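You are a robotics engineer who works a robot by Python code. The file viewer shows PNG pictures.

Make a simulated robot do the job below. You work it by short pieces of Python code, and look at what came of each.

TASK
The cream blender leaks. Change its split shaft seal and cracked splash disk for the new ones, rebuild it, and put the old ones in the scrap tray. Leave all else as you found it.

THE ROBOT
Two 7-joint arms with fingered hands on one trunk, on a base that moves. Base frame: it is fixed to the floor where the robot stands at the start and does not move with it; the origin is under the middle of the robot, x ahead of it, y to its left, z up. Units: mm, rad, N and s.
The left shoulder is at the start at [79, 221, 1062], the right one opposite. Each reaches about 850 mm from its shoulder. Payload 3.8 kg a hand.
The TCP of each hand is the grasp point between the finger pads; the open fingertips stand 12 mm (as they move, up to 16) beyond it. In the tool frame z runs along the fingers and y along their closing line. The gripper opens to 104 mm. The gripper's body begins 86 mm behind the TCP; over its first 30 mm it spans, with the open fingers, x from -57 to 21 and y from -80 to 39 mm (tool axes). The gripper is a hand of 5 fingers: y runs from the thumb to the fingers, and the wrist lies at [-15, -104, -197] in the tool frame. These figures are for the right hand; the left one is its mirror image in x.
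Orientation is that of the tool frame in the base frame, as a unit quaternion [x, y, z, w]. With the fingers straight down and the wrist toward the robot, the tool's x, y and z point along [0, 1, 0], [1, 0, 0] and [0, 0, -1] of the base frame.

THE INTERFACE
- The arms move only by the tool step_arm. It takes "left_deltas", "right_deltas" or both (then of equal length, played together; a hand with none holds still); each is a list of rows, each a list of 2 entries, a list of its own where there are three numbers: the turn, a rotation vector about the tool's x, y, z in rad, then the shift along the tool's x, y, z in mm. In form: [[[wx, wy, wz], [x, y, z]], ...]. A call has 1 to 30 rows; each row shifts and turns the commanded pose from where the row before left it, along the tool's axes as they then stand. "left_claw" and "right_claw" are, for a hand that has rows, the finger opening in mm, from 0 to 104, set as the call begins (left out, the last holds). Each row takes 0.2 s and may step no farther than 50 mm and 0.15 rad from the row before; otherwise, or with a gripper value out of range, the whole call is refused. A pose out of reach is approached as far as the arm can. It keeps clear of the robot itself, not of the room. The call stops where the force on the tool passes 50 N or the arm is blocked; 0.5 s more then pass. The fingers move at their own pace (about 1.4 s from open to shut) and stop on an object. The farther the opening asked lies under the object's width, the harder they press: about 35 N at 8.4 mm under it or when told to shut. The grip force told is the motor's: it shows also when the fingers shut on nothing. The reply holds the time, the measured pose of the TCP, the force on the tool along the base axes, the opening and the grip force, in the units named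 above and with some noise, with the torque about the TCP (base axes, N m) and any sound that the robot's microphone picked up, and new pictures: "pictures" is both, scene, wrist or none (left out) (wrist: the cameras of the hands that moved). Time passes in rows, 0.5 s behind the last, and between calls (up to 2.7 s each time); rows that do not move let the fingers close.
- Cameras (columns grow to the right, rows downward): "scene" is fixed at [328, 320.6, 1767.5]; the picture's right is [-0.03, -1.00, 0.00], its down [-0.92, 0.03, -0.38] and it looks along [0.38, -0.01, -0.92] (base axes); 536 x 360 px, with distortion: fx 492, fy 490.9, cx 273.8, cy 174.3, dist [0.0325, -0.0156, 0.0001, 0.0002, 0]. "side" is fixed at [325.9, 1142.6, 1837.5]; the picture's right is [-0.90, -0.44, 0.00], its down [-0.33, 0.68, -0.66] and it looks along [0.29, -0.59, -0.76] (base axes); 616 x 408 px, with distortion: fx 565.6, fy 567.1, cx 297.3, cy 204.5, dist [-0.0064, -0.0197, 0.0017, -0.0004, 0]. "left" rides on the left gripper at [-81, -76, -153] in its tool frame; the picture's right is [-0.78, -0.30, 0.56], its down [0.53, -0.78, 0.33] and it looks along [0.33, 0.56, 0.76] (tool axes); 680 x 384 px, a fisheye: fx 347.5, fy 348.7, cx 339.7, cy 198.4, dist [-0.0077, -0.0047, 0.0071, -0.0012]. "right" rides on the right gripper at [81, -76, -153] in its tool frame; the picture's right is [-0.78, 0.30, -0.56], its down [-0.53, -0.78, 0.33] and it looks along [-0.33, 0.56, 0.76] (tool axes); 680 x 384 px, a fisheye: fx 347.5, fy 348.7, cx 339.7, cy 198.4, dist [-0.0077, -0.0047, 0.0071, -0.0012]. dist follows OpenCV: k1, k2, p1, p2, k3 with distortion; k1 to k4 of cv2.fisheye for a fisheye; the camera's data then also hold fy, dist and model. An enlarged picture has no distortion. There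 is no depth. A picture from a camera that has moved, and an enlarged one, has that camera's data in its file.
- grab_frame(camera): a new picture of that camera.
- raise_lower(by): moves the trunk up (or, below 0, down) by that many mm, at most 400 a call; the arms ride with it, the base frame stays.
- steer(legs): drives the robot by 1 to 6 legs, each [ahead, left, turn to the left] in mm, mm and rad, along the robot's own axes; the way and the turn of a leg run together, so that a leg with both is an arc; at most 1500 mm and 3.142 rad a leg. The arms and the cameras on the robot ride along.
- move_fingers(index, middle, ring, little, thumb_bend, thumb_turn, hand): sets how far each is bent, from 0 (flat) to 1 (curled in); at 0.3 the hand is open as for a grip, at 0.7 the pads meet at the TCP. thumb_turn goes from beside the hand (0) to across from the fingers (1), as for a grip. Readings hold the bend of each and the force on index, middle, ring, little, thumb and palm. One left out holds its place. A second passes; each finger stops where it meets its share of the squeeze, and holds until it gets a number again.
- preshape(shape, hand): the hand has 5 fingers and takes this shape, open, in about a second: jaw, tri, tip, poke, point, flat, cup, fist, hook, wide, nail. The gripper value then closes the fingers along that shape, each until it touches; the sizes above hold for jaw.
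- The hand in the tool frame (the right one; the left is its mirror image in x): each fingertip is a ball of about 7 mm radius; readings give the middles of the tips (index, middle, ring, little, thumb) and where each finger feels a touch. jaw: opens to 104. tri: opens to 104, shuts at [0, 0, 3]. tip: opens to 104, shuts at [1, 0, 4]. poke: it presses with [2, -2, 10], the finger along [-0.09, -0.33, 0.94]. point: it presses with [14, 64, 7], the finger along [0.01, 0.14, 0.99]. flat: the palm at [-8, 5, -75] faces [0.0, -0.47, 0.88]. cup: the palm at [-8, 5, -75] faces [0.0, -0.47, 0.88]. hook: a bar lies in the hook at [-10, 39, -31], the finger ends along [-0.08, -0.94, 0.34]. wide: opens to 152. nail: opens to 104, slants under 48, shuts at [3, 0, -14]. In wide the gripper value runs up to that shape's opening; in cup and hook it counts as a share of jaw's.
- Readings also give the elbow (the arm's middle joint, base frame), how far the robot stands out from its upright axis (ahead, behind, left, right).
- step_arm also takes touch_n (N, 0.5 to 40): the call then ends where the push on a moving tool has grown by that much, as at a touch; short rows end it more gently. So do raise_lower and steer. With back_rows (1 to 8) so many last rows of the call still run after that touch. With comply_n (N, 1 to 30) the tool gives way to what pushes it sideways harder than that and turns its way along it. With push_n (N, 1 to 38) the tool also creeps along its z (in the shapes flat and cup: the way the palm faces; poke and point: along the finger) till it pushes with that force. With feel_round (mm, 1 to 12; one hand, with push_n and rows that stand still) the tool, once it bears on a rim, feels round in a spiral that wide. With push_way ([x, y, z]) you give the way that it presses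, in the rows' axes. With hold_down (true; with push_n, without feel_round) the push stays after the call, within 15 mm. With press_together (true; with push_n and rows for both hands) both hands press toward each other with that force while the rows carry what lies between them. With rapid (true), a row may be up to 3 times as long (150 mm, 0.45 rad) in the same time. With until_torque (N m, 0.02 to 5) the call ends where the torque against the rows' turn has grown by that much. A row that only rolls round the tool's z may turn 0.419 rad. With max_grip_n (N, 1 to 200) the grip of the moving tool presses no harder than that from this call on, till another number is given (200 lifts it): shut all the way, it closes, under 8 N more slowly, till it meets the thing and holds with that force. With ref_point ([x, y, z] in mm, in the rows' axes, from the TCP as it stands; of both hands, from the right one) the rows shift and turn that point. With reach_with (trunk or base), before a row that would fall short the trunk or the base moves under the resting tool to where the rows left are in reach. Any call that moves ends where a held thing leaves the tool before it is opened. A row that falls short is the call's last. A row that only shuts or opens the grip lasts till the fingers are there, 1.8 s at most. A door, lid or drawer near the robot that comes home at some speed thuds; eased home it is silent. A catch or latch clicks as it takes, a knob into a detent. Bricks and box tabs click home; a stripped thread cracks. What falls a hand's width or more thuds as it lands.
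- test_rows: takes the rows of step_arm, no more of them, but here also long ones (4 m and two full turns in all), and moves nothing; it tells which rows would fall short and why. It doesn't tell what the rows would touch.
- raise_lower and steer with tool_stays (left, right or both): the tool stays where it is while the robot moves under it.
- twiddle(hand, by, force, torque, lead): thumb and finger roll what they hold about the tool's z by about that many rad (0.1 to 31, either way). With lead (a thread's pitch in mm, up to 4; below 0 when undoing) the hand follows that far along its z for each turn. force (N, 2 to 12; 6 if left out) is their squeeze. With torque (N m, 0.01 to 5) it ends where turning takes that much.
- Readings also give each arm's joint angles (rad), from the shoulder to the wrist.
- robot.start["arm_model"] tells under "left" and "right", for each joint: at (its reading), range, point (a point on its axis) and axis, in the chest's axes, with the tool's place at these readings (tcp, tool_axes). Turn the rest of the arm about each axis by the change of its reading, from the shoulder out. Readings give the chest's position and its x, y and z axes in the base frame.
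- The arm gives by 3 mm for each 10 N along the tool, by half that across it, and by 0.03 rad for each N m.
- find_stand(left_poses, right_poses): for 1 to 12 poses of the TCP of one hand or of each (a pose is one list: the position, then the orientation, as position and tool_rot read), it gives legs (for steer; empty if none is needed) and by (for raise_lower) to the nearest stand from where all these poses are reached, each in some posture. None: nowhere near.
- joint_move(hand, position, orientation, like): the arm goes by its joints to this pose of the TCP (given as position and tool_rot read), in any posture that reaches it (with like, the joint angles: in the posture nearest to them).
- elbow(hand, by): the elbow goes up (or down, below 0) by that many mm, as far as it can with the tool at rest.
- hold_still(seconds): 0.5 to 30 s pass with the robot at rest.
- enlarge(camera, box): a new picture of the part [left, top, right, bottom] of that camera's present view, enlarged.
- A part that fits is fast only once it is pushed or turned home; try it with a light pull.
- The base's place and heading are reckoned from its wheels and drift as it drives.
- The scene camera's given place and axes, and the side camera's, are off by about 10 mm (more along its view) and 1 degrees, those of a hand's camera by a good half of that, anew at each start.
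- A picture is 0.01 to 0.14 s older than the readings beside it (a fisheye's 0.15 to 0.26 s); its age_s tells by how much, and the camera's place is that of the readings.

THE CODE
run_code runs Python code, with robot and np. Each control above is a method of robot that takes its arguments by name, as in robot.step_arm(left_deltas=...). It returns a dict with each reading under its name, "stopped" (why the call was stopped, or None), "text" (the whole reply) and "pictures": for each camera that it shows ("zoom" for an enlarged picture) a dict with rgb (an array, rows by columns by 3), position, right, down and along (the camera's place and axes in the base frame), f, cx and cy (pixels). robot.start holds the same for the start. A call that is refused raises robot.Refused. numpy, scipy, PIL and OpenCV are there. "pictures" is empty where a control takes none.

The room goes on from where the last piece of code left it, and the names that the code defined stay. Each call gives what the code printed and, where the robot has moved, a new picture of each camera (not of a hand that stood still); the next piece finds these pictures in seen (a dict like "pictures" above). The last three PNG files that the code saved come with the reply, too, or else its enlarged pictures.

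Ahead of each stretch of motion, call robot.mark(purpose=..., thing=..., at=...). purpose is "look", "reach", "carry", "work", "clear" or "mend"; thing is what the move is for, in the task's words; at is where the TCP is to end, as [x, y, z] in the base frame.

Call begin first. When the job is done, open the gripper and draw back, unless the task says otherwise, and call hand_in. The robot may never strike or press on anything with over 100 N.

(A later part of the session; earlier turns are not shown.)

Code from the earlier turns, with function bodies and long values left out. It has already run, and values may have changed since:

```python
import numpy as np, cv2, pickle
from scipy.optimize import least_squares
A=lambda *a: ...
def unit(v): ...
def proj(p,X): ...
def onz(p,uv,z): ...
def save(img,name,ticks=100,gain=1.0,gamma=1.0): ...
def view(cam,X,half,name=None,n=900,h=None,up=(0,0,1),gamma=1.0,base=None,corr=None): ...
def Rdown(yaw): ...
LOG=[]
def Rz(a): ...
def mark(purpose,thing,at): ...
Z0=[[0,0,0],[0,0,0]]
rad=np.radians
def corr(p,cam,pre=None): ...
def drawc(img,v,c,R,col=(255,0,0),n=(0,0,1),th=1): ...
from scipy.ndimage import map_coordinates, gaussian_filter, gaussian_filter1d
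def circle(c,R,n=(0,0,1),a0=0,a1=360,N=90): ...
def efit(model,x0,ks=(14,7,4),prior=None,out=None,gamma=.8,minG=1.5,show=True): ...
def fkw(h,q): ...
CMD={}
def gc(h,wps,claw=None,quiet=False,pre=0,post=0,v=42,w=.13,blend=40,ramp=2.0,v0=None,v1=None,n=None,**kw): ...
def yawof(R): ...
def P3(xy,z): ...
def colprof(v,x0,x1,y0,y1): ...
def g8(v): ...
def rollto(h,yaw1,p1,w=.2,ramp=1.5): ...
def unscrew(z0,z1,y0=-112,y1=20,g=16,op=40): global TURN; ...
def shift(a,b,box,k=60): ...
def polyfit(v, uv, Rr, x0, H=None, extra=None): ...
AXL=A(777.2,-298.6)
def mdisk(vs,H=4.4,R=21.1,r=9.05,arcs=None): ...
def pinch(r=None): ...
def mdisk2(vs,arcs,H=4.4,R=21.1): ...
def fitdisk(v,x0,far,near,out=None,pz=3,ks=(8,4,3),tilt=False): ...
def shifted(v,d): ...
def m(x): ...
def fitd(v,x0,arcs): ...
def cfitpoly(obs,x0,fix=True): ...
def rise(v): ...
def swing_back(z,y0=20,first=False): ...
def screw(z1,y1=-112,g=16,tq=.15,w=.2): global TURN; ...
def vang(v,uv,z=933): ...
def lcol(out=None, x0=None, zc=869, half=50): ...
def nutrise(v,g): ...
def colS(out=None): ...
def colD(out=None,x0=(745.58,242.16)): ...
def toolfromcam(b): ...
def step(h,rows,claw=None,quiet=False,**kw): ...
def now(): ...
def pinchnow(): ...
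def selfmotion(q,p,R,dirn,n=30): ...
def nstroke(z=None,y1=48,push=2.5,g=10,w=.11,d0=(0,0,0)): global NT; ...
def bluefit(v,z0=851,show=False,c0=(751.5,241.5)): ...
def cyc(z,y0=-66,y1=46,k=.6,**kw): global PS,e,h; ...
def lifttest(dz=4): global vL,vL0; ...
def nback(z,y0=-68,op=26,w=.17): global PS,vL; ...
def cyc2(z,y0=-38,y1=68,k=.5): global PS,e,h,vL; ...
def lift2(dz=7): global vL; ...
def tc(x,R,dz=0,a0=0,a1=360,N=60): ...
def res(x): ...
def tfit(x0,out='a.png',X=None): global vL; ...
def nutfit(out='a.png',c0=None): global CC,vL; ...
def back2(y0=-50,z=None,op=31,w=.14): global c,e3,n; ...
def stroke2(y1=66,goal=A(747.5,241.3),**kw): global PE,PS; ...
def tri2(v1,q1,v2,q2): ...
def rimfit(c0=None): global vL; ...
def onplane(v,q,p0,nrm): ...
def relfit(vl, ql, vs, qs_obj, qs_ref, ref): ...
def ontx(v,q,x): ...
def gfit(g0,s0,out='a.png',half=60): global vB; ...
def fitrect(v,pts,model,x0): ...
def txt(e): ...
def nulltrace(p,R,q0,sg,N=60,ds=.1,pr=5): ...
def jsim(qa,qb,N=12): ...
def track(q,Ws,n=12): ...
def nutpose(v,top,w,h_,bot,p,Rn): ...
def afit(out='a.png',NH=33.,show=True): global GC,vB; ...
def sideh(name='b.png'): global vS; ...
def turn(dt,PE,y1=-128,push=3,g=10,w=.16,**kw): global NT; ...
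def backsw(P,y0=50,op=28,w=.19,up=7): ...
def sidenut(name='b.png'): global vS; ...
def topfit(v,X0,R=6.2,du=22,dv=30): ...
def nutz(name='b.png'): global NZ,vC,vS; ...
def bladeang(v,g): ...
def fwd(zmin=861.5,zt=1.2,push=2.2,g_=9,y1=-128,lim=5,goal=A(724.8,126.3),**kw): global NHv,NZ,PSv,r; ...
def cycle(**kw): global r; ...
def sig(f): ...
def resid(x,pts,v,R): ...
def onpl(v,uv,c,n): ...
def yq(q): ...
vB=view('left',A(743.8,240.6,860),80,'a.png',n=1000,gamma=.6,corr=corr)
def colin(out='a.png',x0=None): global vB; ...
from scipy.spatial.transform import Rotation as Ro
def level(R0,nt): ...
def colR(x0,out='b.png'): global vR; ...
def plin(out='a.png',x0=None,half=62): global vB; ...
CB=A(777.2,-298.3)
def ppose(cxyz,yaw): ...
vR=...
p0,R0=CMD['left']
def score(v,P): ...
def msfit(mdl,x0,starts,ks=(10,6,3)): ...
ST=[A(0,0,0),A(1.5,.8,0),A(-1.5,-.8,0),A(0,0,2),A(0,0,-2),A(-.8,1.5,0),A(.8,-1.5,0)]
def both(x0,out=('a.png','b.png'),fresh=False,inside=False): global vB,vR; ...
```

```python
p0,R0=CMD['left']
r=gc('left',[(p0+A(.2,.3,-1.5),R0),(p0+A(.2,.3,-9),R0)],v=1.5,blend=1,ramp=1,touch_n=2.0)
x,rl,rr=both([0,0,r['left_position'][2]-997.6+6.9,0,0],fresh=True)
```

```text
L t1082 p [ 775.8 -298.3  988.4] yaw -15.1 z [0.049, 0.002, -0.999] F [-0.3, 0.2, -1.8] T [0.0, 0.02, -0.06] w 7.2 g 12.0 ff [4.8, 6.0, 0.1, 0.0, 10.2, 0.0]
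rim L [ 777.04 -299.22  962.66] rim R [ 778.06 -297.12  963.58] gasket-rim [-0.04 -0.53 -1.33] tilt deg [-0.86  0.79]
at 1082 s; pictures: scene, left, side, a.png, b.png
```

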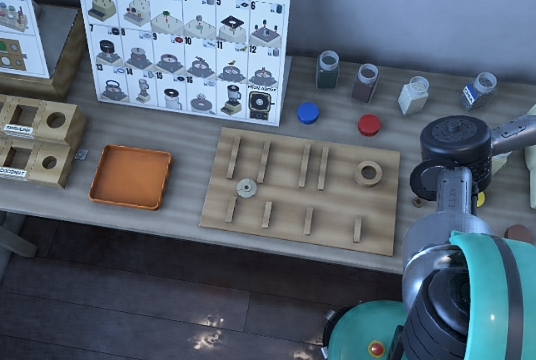

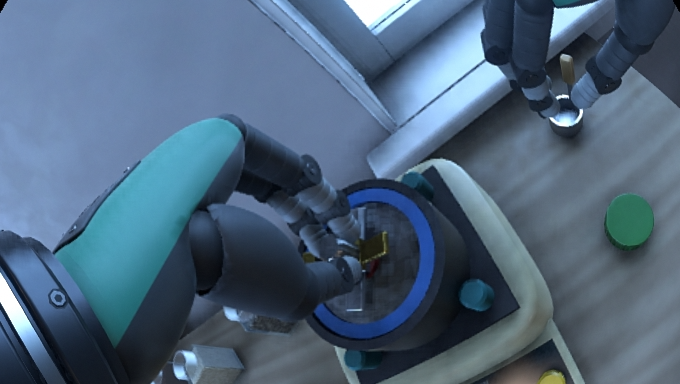

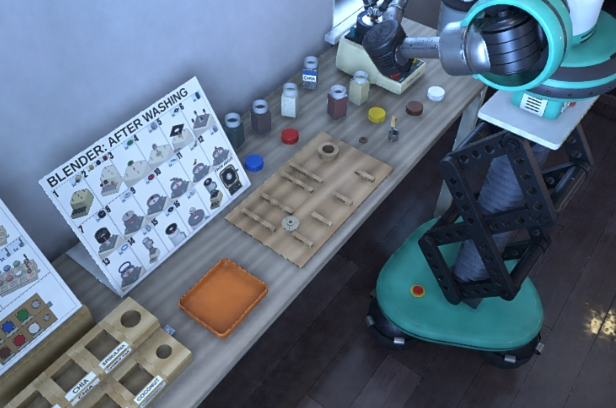

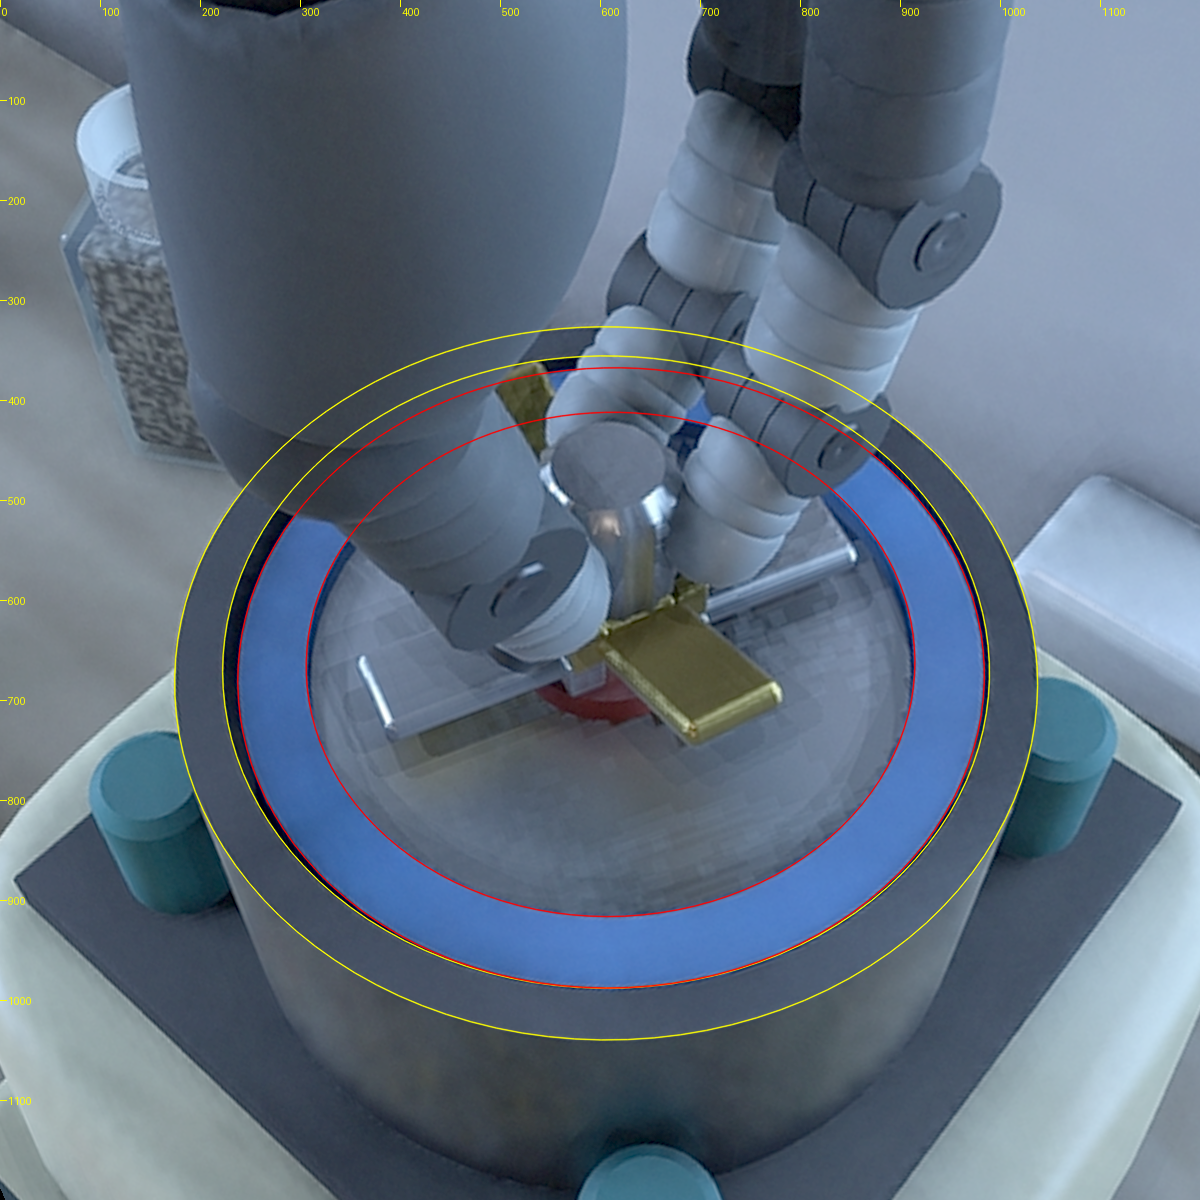

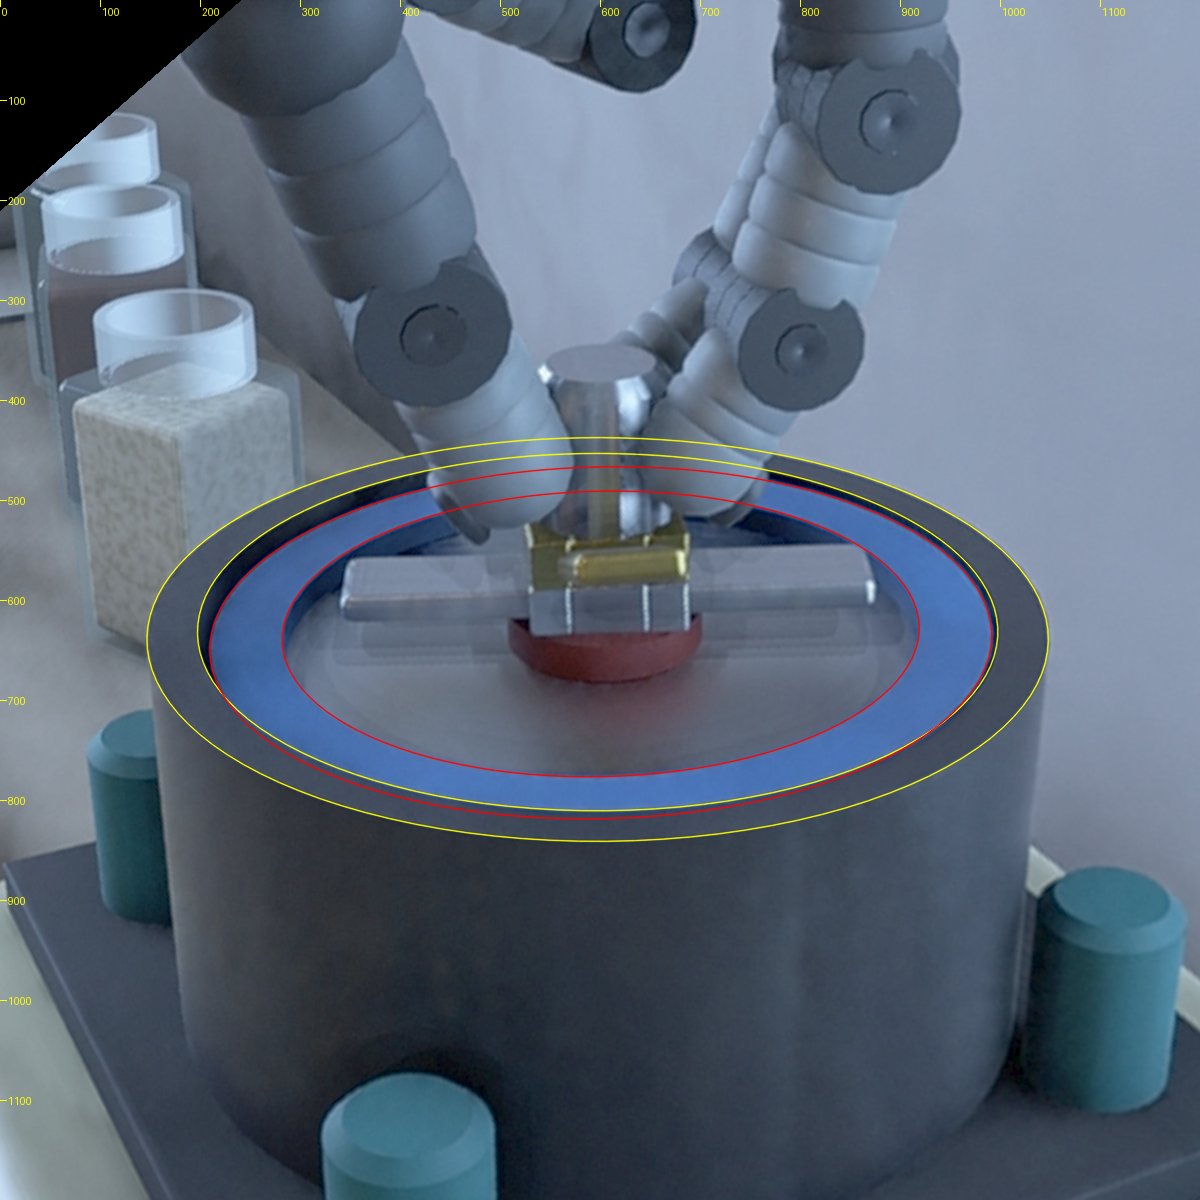

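```python
p0,R0=CMD['left']
r=gc('left',[(p0+A(-.5,.2,-2.5),R0),(p0+A(-.5,.2,-20),R0)],v=2,blend=1,ramp=1,touch_n=3.5); print(r['left_fingertips'],r.get('left_touch'))
x,rl,rr=both([0,0,r['left_position'][2]-988.4-1.5,0,0],fresh=True,inside=True)
```

```text
L t1084 p [ 774.3 -300.3  973.4] yaw -15.1 z [0.049, 0.002, -0.999] F [0.3, -0.8, -0.3] T [-0.02, 0.02, 0.01] w 6.6 g 12.4 ff [7.9, 8.3, 0.1, 0.1, 11.0, 0.1]
   stopped: stopped in row 11 (left hand): the force on the tool changed by as much as was asked; the commanded pose now lies on the row's line, as far along as the tool got []
[[-9.0, 8.3, 2.8], [7.8, 12.3, 3.0], [24.8, -4.4, -65.6], [36.2, -6.1, -70.3], [0.0, -10.6, 3.0]] [[-6.2, 5.7, 3.1], [5.1, 8.6, 5.0], None, None, [0.4, -6.2, 3.3]]
rim L [ 777.12 -299.68  963.22] rim R [ 777.98 -297.22  963.69] gasket-rim [ -0.19  -0.   -17.25] tilt deg [-0.13  0.03]
at 1084 s; pictures: scene, left, side, a.png, b.png
```

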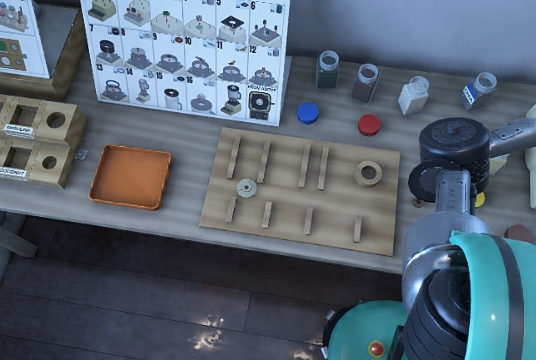

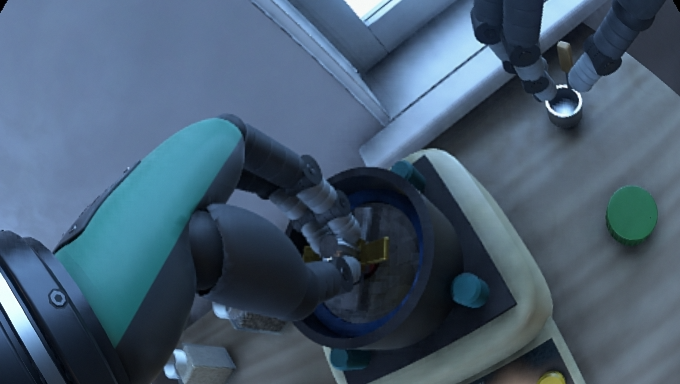

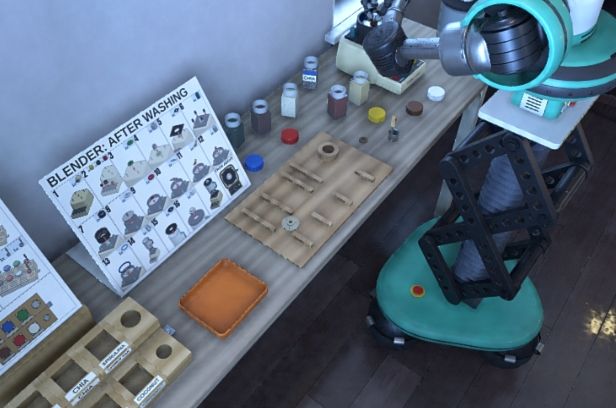

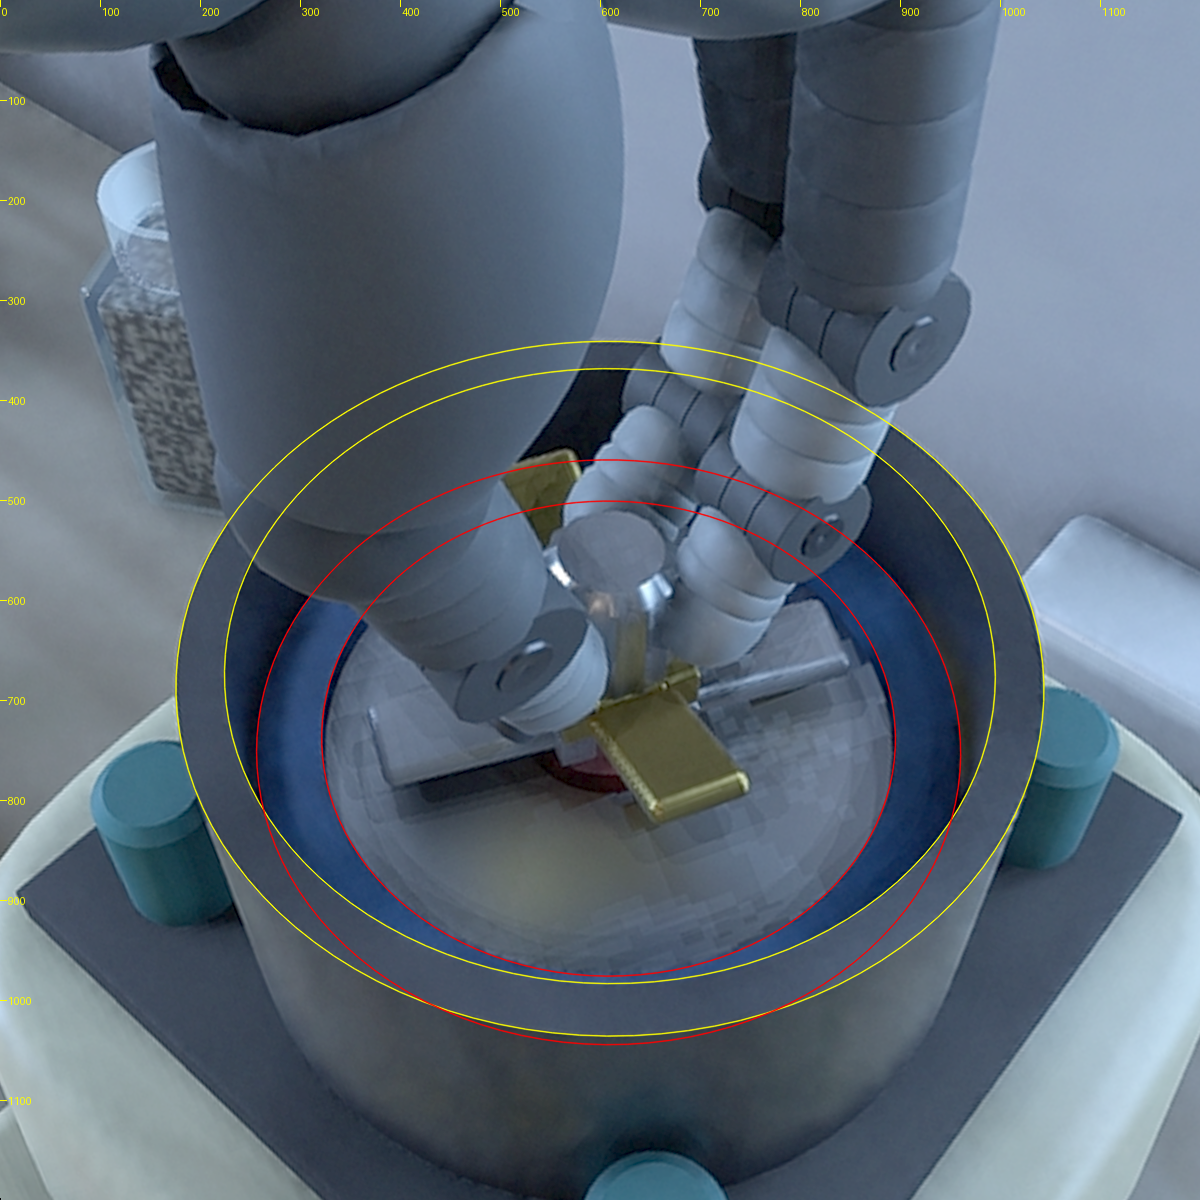

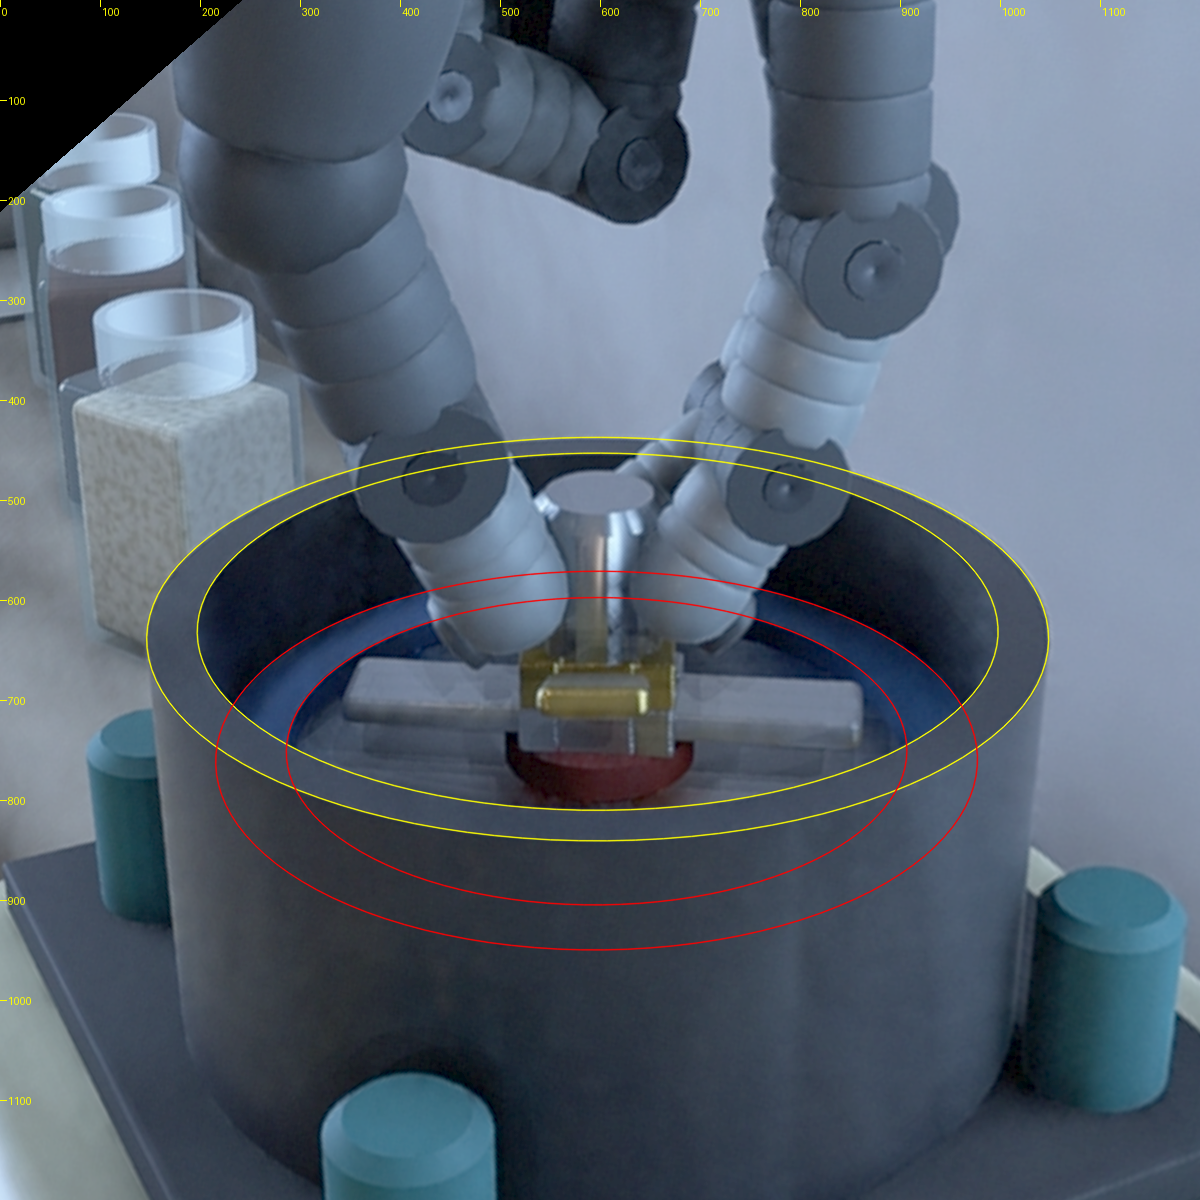

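```python
mark('work','blade nut',(775,-299,973))
g0=rl+x[:3]; a0=bladeang(vB,g0); print('gold',a0)
def spin(h,c,deg,N):
    p,R=CMD[h]; t=np.linspace(0,1,N+1); s=np.diff(t*t*(3-2*t)*.5+.5*t); rows=[]
    for k in s:
        Q=Rz(rad(deg)*k); p1=P3(A(c)[:2]+(Q@(p-P3(c,p[2])))[:2],p[2]); R1=Q@R
        rows.append([[float(u) for u in Ro.from_matrix(R.T@R1).as_rotvec()],[float(u) for u in R.T@(p1-p)]]); p,R=p1,R1
    return rows
p0,R0=CMD['left']; cn=p0+R0@A(0,.8,3.3)
r=step('left',[Z0]*2+spin('left',cn[:2],-42,7)+[Z0]*2,claw=0,max_grip_n=24,push_n=8); print(r['left_fingertips'],r.get('left_touch'),r['text'][-300:])
x,rl,rr=both([0,0,-17.2,0,0],fresh=True,inside=True); print('gold',bladeang(vB,rl+x[:3]))
```

```text
gold 49.65158182603466
L t1087 p [ 773.4 -297.8  973.5] yaw -57.3 z [0.045, -0.033, -0.998] F [-0.1, 0.6, 5.0] T [-0.02, -0.07, -0.01] w 6.6 g 24.0 ff [16.7, 18.6, 0.0, 0.0, 24.0, 0.0]
[[-6.4, 9.7, 3.9], [9.9, 9.5, 2.3], [24.8, -4.4, -65.6], [36.2, -6.1, -70.3], [-2.7, -10.0, 2.9]] [[-4.7, 7.1, 4.6], [5.5, 7.3, 6.8], None, None, [-1.0, -5.3, 2.7]] bout the tool's z of: [1.396, -1.745]
trunk travel left (down, up): [-331.0, 126.0]
robot x, y, heading: [294.9, -58.5, -0.24]
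stands out: [601.0, 352.0, 331.0, 474.0]
chest position: [279.4, -59.0, 1259.6]
chest axes: [[0.9695, -0.2414, -0.0429], [0.2416, 0.9704, 0.0003], [0.0416, -0.0106, 0.9991]]
rim L [ 777.69 -298.8   963.62] rim R [ 776.3  -298.32  963.87] gasket-rim [ -0.68  -0.8  -17.61] tilt deg [-0.25 -0.27]
gold 48.83476198335154
at 1087 s; pictures: scene, left, side, a.png, b.png
```

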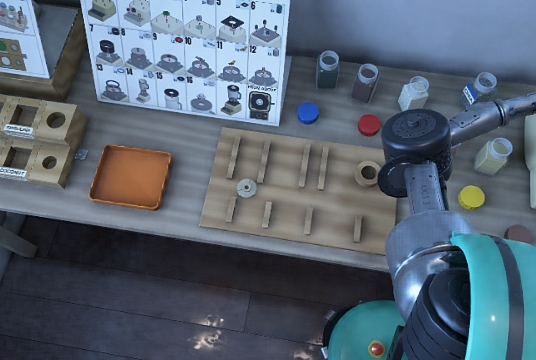

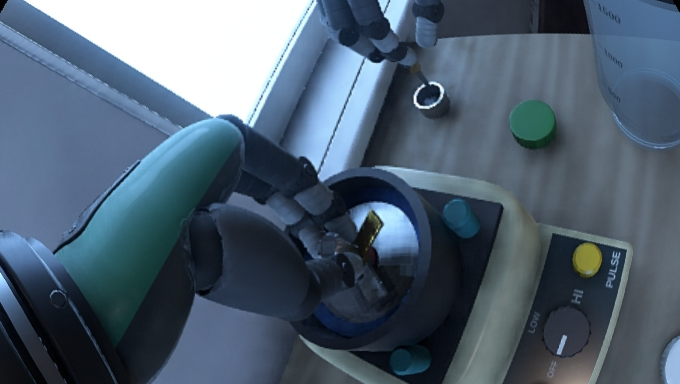

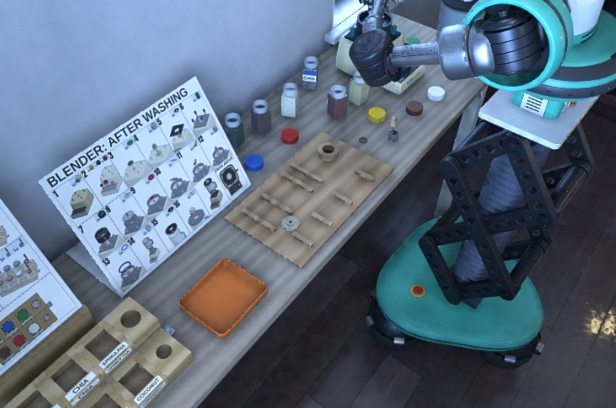

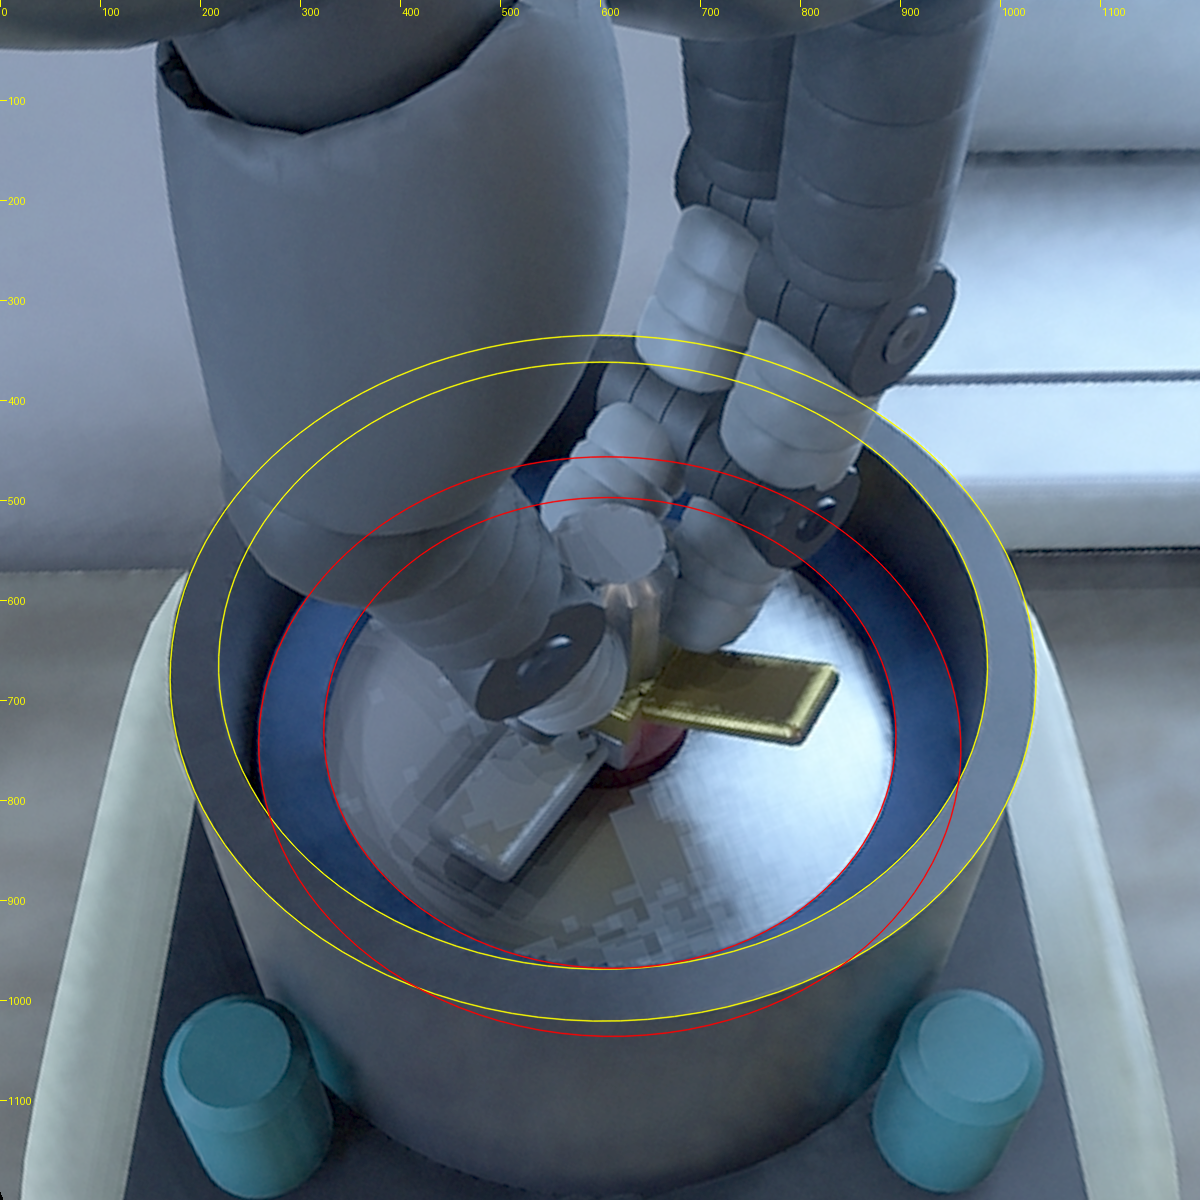

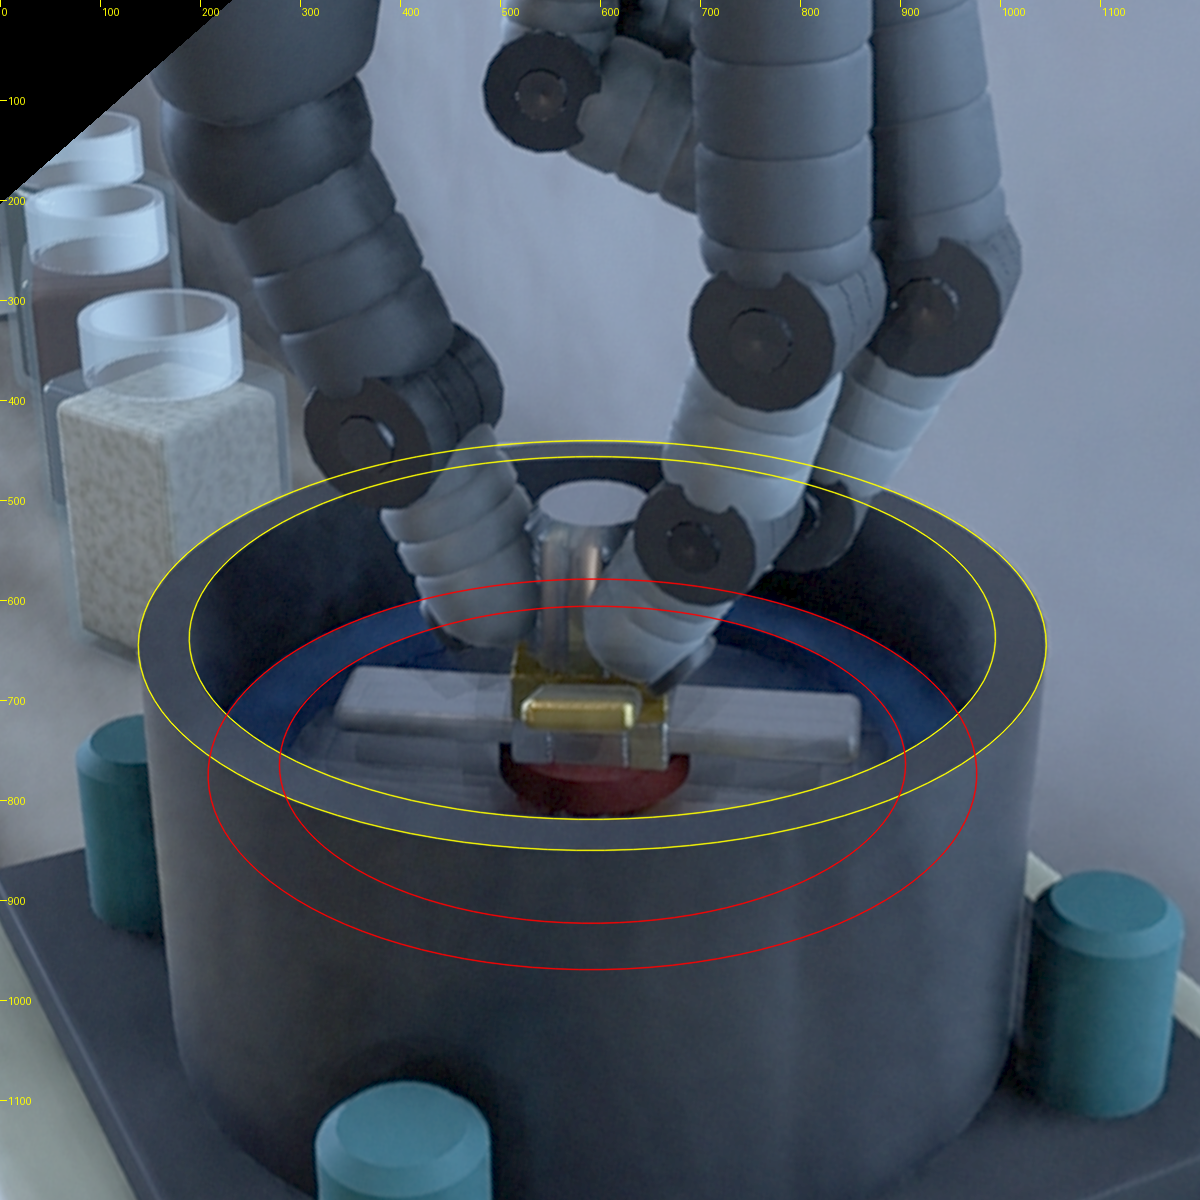

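```python
def nuth(out='c.png'):
    global vN
    vN=view('right',A(776.3,-298.3,966),22,n=1100,gamma=.6,corr=corr); save(g8(vN),out); return vN
nuth()
q=A(592.,502.); f=lambda z:(proj(vR,P3(rr[:2]+x[:2],z[0]))-q)[1:]
print('nut top - rim',least_squares(f,[978]).x-rr[2])
for dz in (-4.4,0,5,10,14.4): print(dz,proj(vN,rr+A(x[0],x[1],dz)))
```

```text
nut top - rim [14.16]
-4.4 [549.37 706.7 ]
0 [549.37 608.94]
5 [549.37 496.14]
10 [549.37 381.47]
14.4 [549.37 278.99]
at 1087 s; pictures: c.png
```

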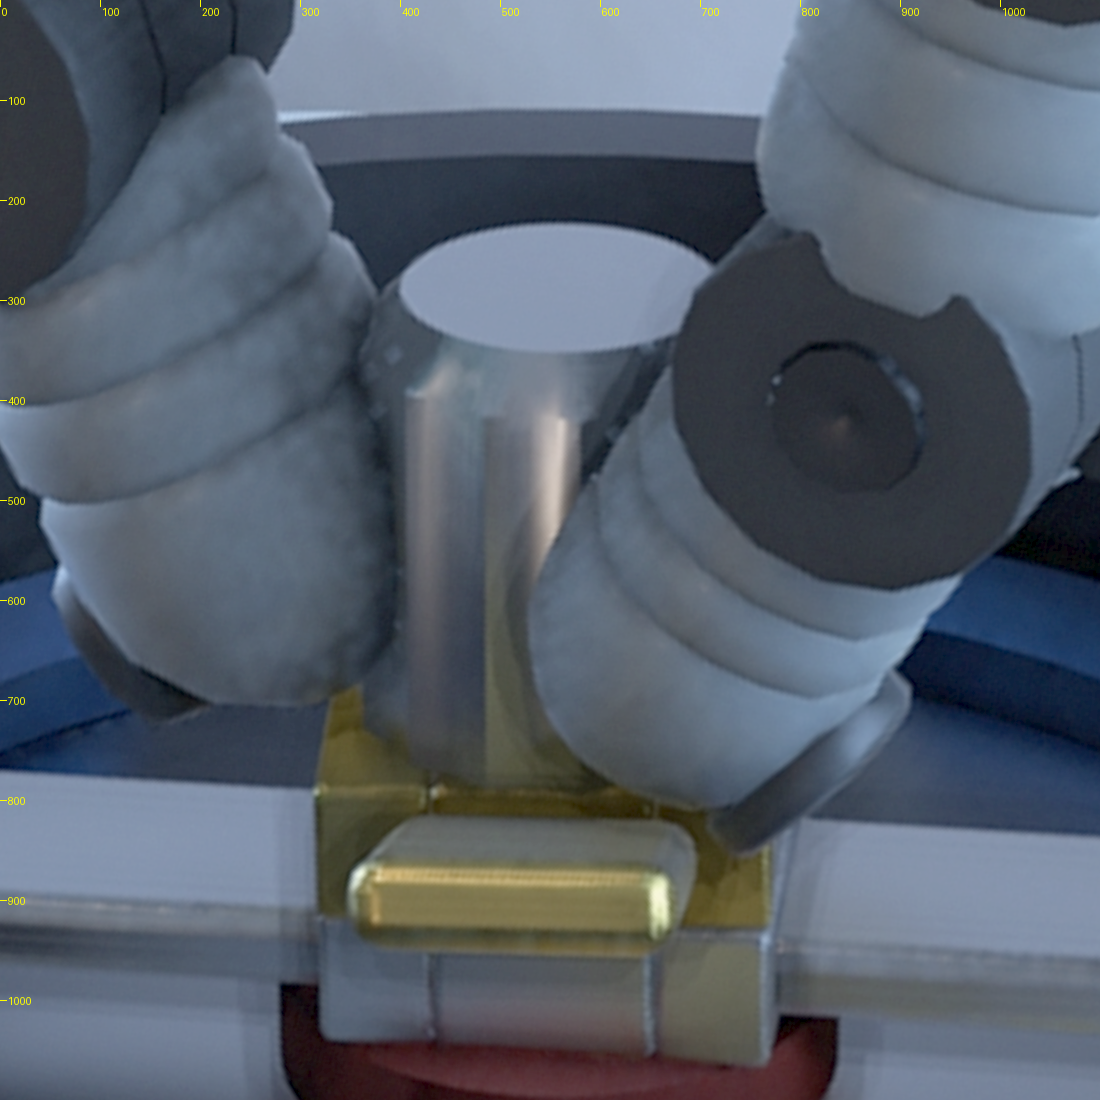

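```python
for i in (154,156,157): print(LOG[i]['left_fingertips'][:2],LOG[i]['left_fingertips'][4],LOG[i]['left_torque'])
p0,R0=CMD['left']; print(p0)
def back_tri(y0,P,op=24):
    p0,R0=CMD['left']; ya=yawof(R0); R1=Rdown(rad(y0)); top=983.
    W=[(P3(p0,top-1.5),Rdown(rad(ya+3))),(P3(P,top),Rdown(rad(y0-8))),(A(P),R1)]
    return gc('left',W,claw=op,pre=1,post=1,v=5,w=.145,blend=4,ramp=1.5)
r=back_tri(25,A(776.3,-299.2,978.5))
def nutrel(out='a.png'):
    global vB,RLv
    vB=view('left',P3(CB,968),72,n=1200,gamma=.6,corr=corr)
    aL=np.degrees(np.arctan2(CB[1]-vB['position'][1],CB[0]-vB['position'][0]))
    rl=msfit(lambda x:[(vB,circle(x[:3],52.2,a0=aL+85,a1=aL+300,N=130)),(vB,circle(x[:3],46.5,a0=aL+90,a1=aL+290,N=110))],A(776.9,-298.3,963.5),ST+[2*s for s in ST[1:3]+ST[5:]])
    im=gaussian_filter(g8(vB).astype(float).mean(2),1.2); G=np.gradient(im); best=(-1,)
    q0=proj(vB,circle(rl+A(0,0,14.1),6.2,N=48)); nn=unit(q0-q0.mean(0))
    for du in range(-14,15):
        for dv in range(-14,15):
            u=np.round(q0+A(du,dv)).astype(int); s=np.mean(np.minimum(np.abs(G[1][u[:,1],u[:,0]]*nn[:,0]+G[0][u[:,1],u[:,0]]*nn[:,1]),4))
            if s>best[0]: best=(s,du,dv)
    nn_=onz(vB,(proj(vB,rl+A(0,0,14.1))+A(best[1:]))[None],rl[2]+14.1)[0]
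    im=g8(vB).copy(); drawc(im,vB,rl,52.2); drawc(im,vB,rl,46.5); drawc(im,vB,nn_,6.2); save(im,out)
    p,Rn=now(); e=Rn.T@(nn_-p); RLv=rl
    print('  rim',rl,'nut',nn_,'q%.1f'%best[0],'rel TCP',e,'gold',round(bladeang(vB,P3(nn_,rl[2]-17.3)))); return e
e=nutrel()
```

```text
[[-10.0, 16.0, 3.9], [9.2, 16.0, 2.6]] [0.5, -19.9, 3.7] [-0.06, 0.02, 0.02]
[[-8.0, 17.3, 3.4], [9.6, 16.0, 2.8]] [-2.0, -19.2, 2.2] [-0.02, 0.02, 0.17]
[[-11.3, 16.5, 4.9], [4.4, 16.8, 3.9]] [-1.3, -18.6, 2.3] [-0.12, 0.01, 0.24]
[ 774.67 -299.73  971.76]
L t1091 p [ 776.  -297.9  975.4] yaw 25.0 z [0.002, -0.004, -1.0] F [0.0, -1.3, 3.3] T [0.06, 0.0, 0.0] w 24.0 g 0.1 ff [0.1, 3.4, 0.0, 0.0, 0.5, 0.0]
  rim [ 777.91 -298.65  964.11] nut [ 777.81 -299.23  978.21] q3.1 rel TCP [-1.51  0.87 -2.72] gold 46
at 1091 s; pictures: scene, left, side, a.png
```

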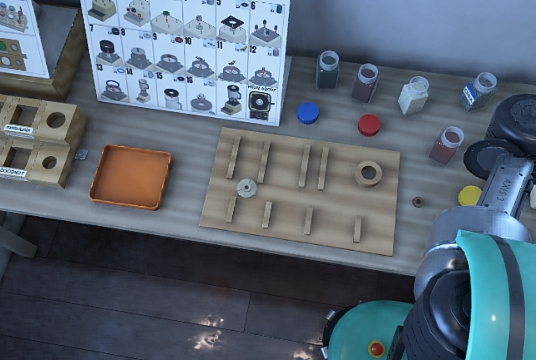

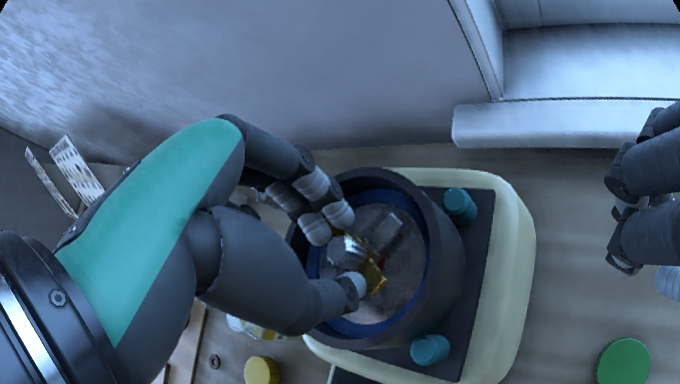

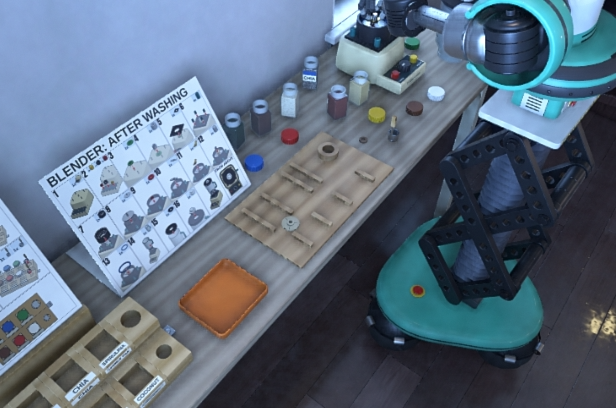

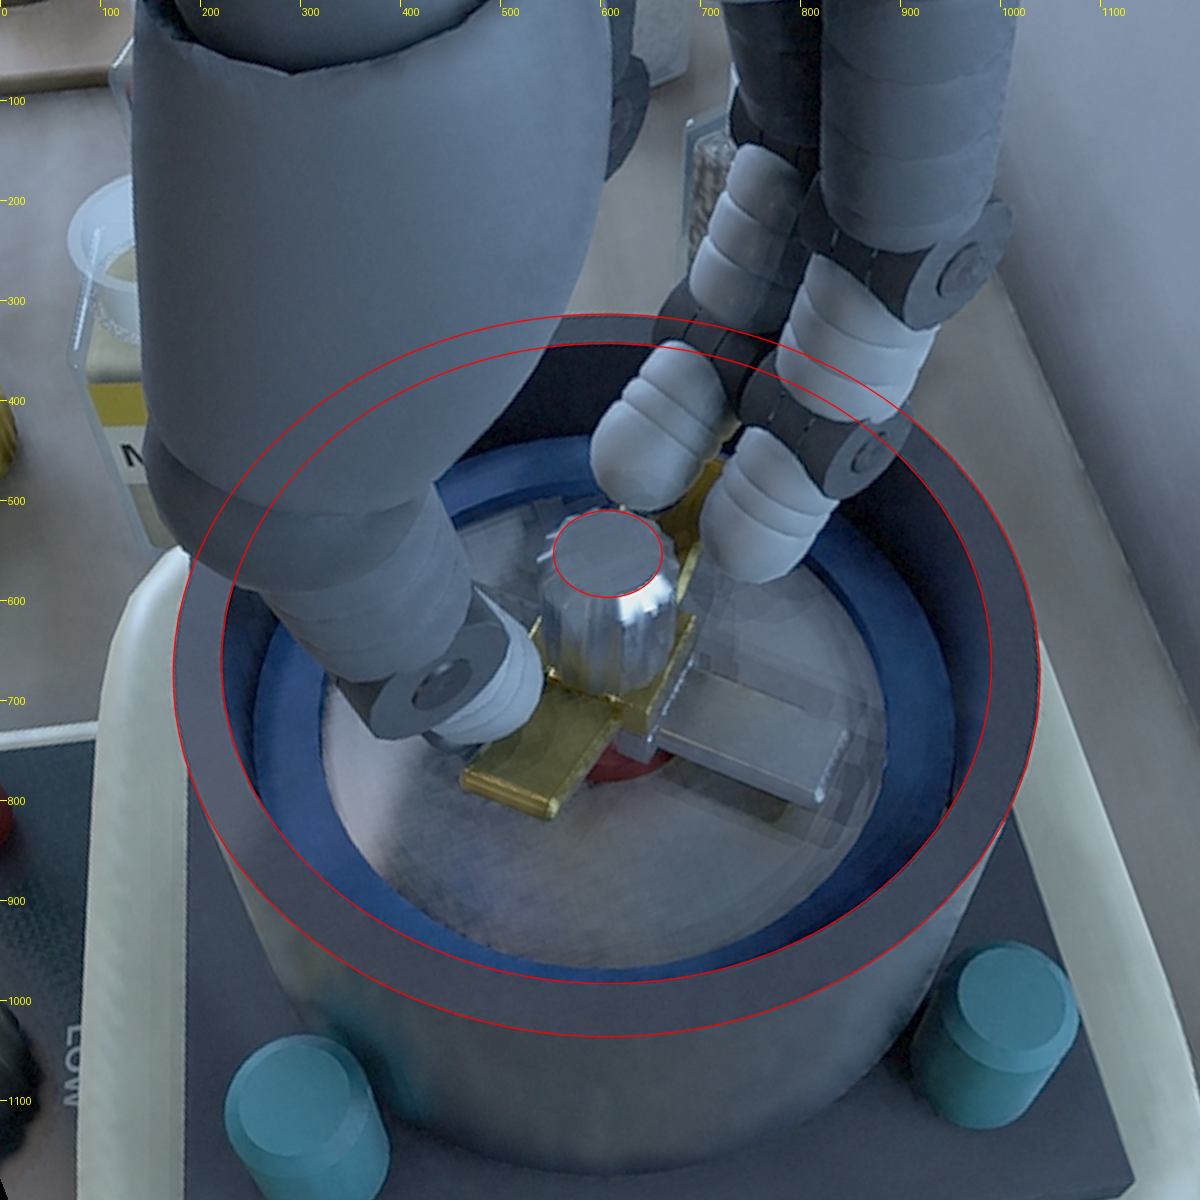

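```python
r=step('left',[[[0.,0.,0.],[-1.9,-.7,-1.2]],Z0,Z0],claw=0,max_grip_n=20); print(r['left_fingertips'],r.get('left_touch'))
e=nutrel()
nuth()
```

```text
L t1092 p [ 777.7 -297.4  976.8] yaw 25.0 z [0.002, -0.001, -1.0] F [-1.2, 0.5, 1.3] T [-0.02, 0.04, -0.02] w 6.7 g 14.0 ff [1.2, 1.6, 0.1, 0.0, 3.3, 0.0]
[[-8.4, 12.0, 3.9], [9.3, 9.9, 4.0], [25.6, -7.1, -54.4], [37.4, -8.3, -61.6], [0.1, -13.9, 3.4]] [[-5.6, 6.9, 3.6], [3.9, 5.8, 4.4], None, None, [-0.6, -8.3, 4.4]]
  rim [ 777.53 -297.8   964.89] nut [ 778.24 -298.52  978.99] q3.3 rel TCP [-0.56  1.62 -1.52] gold 51
at 1092 s; pictures: scene, left, side, a.png, c.png
```

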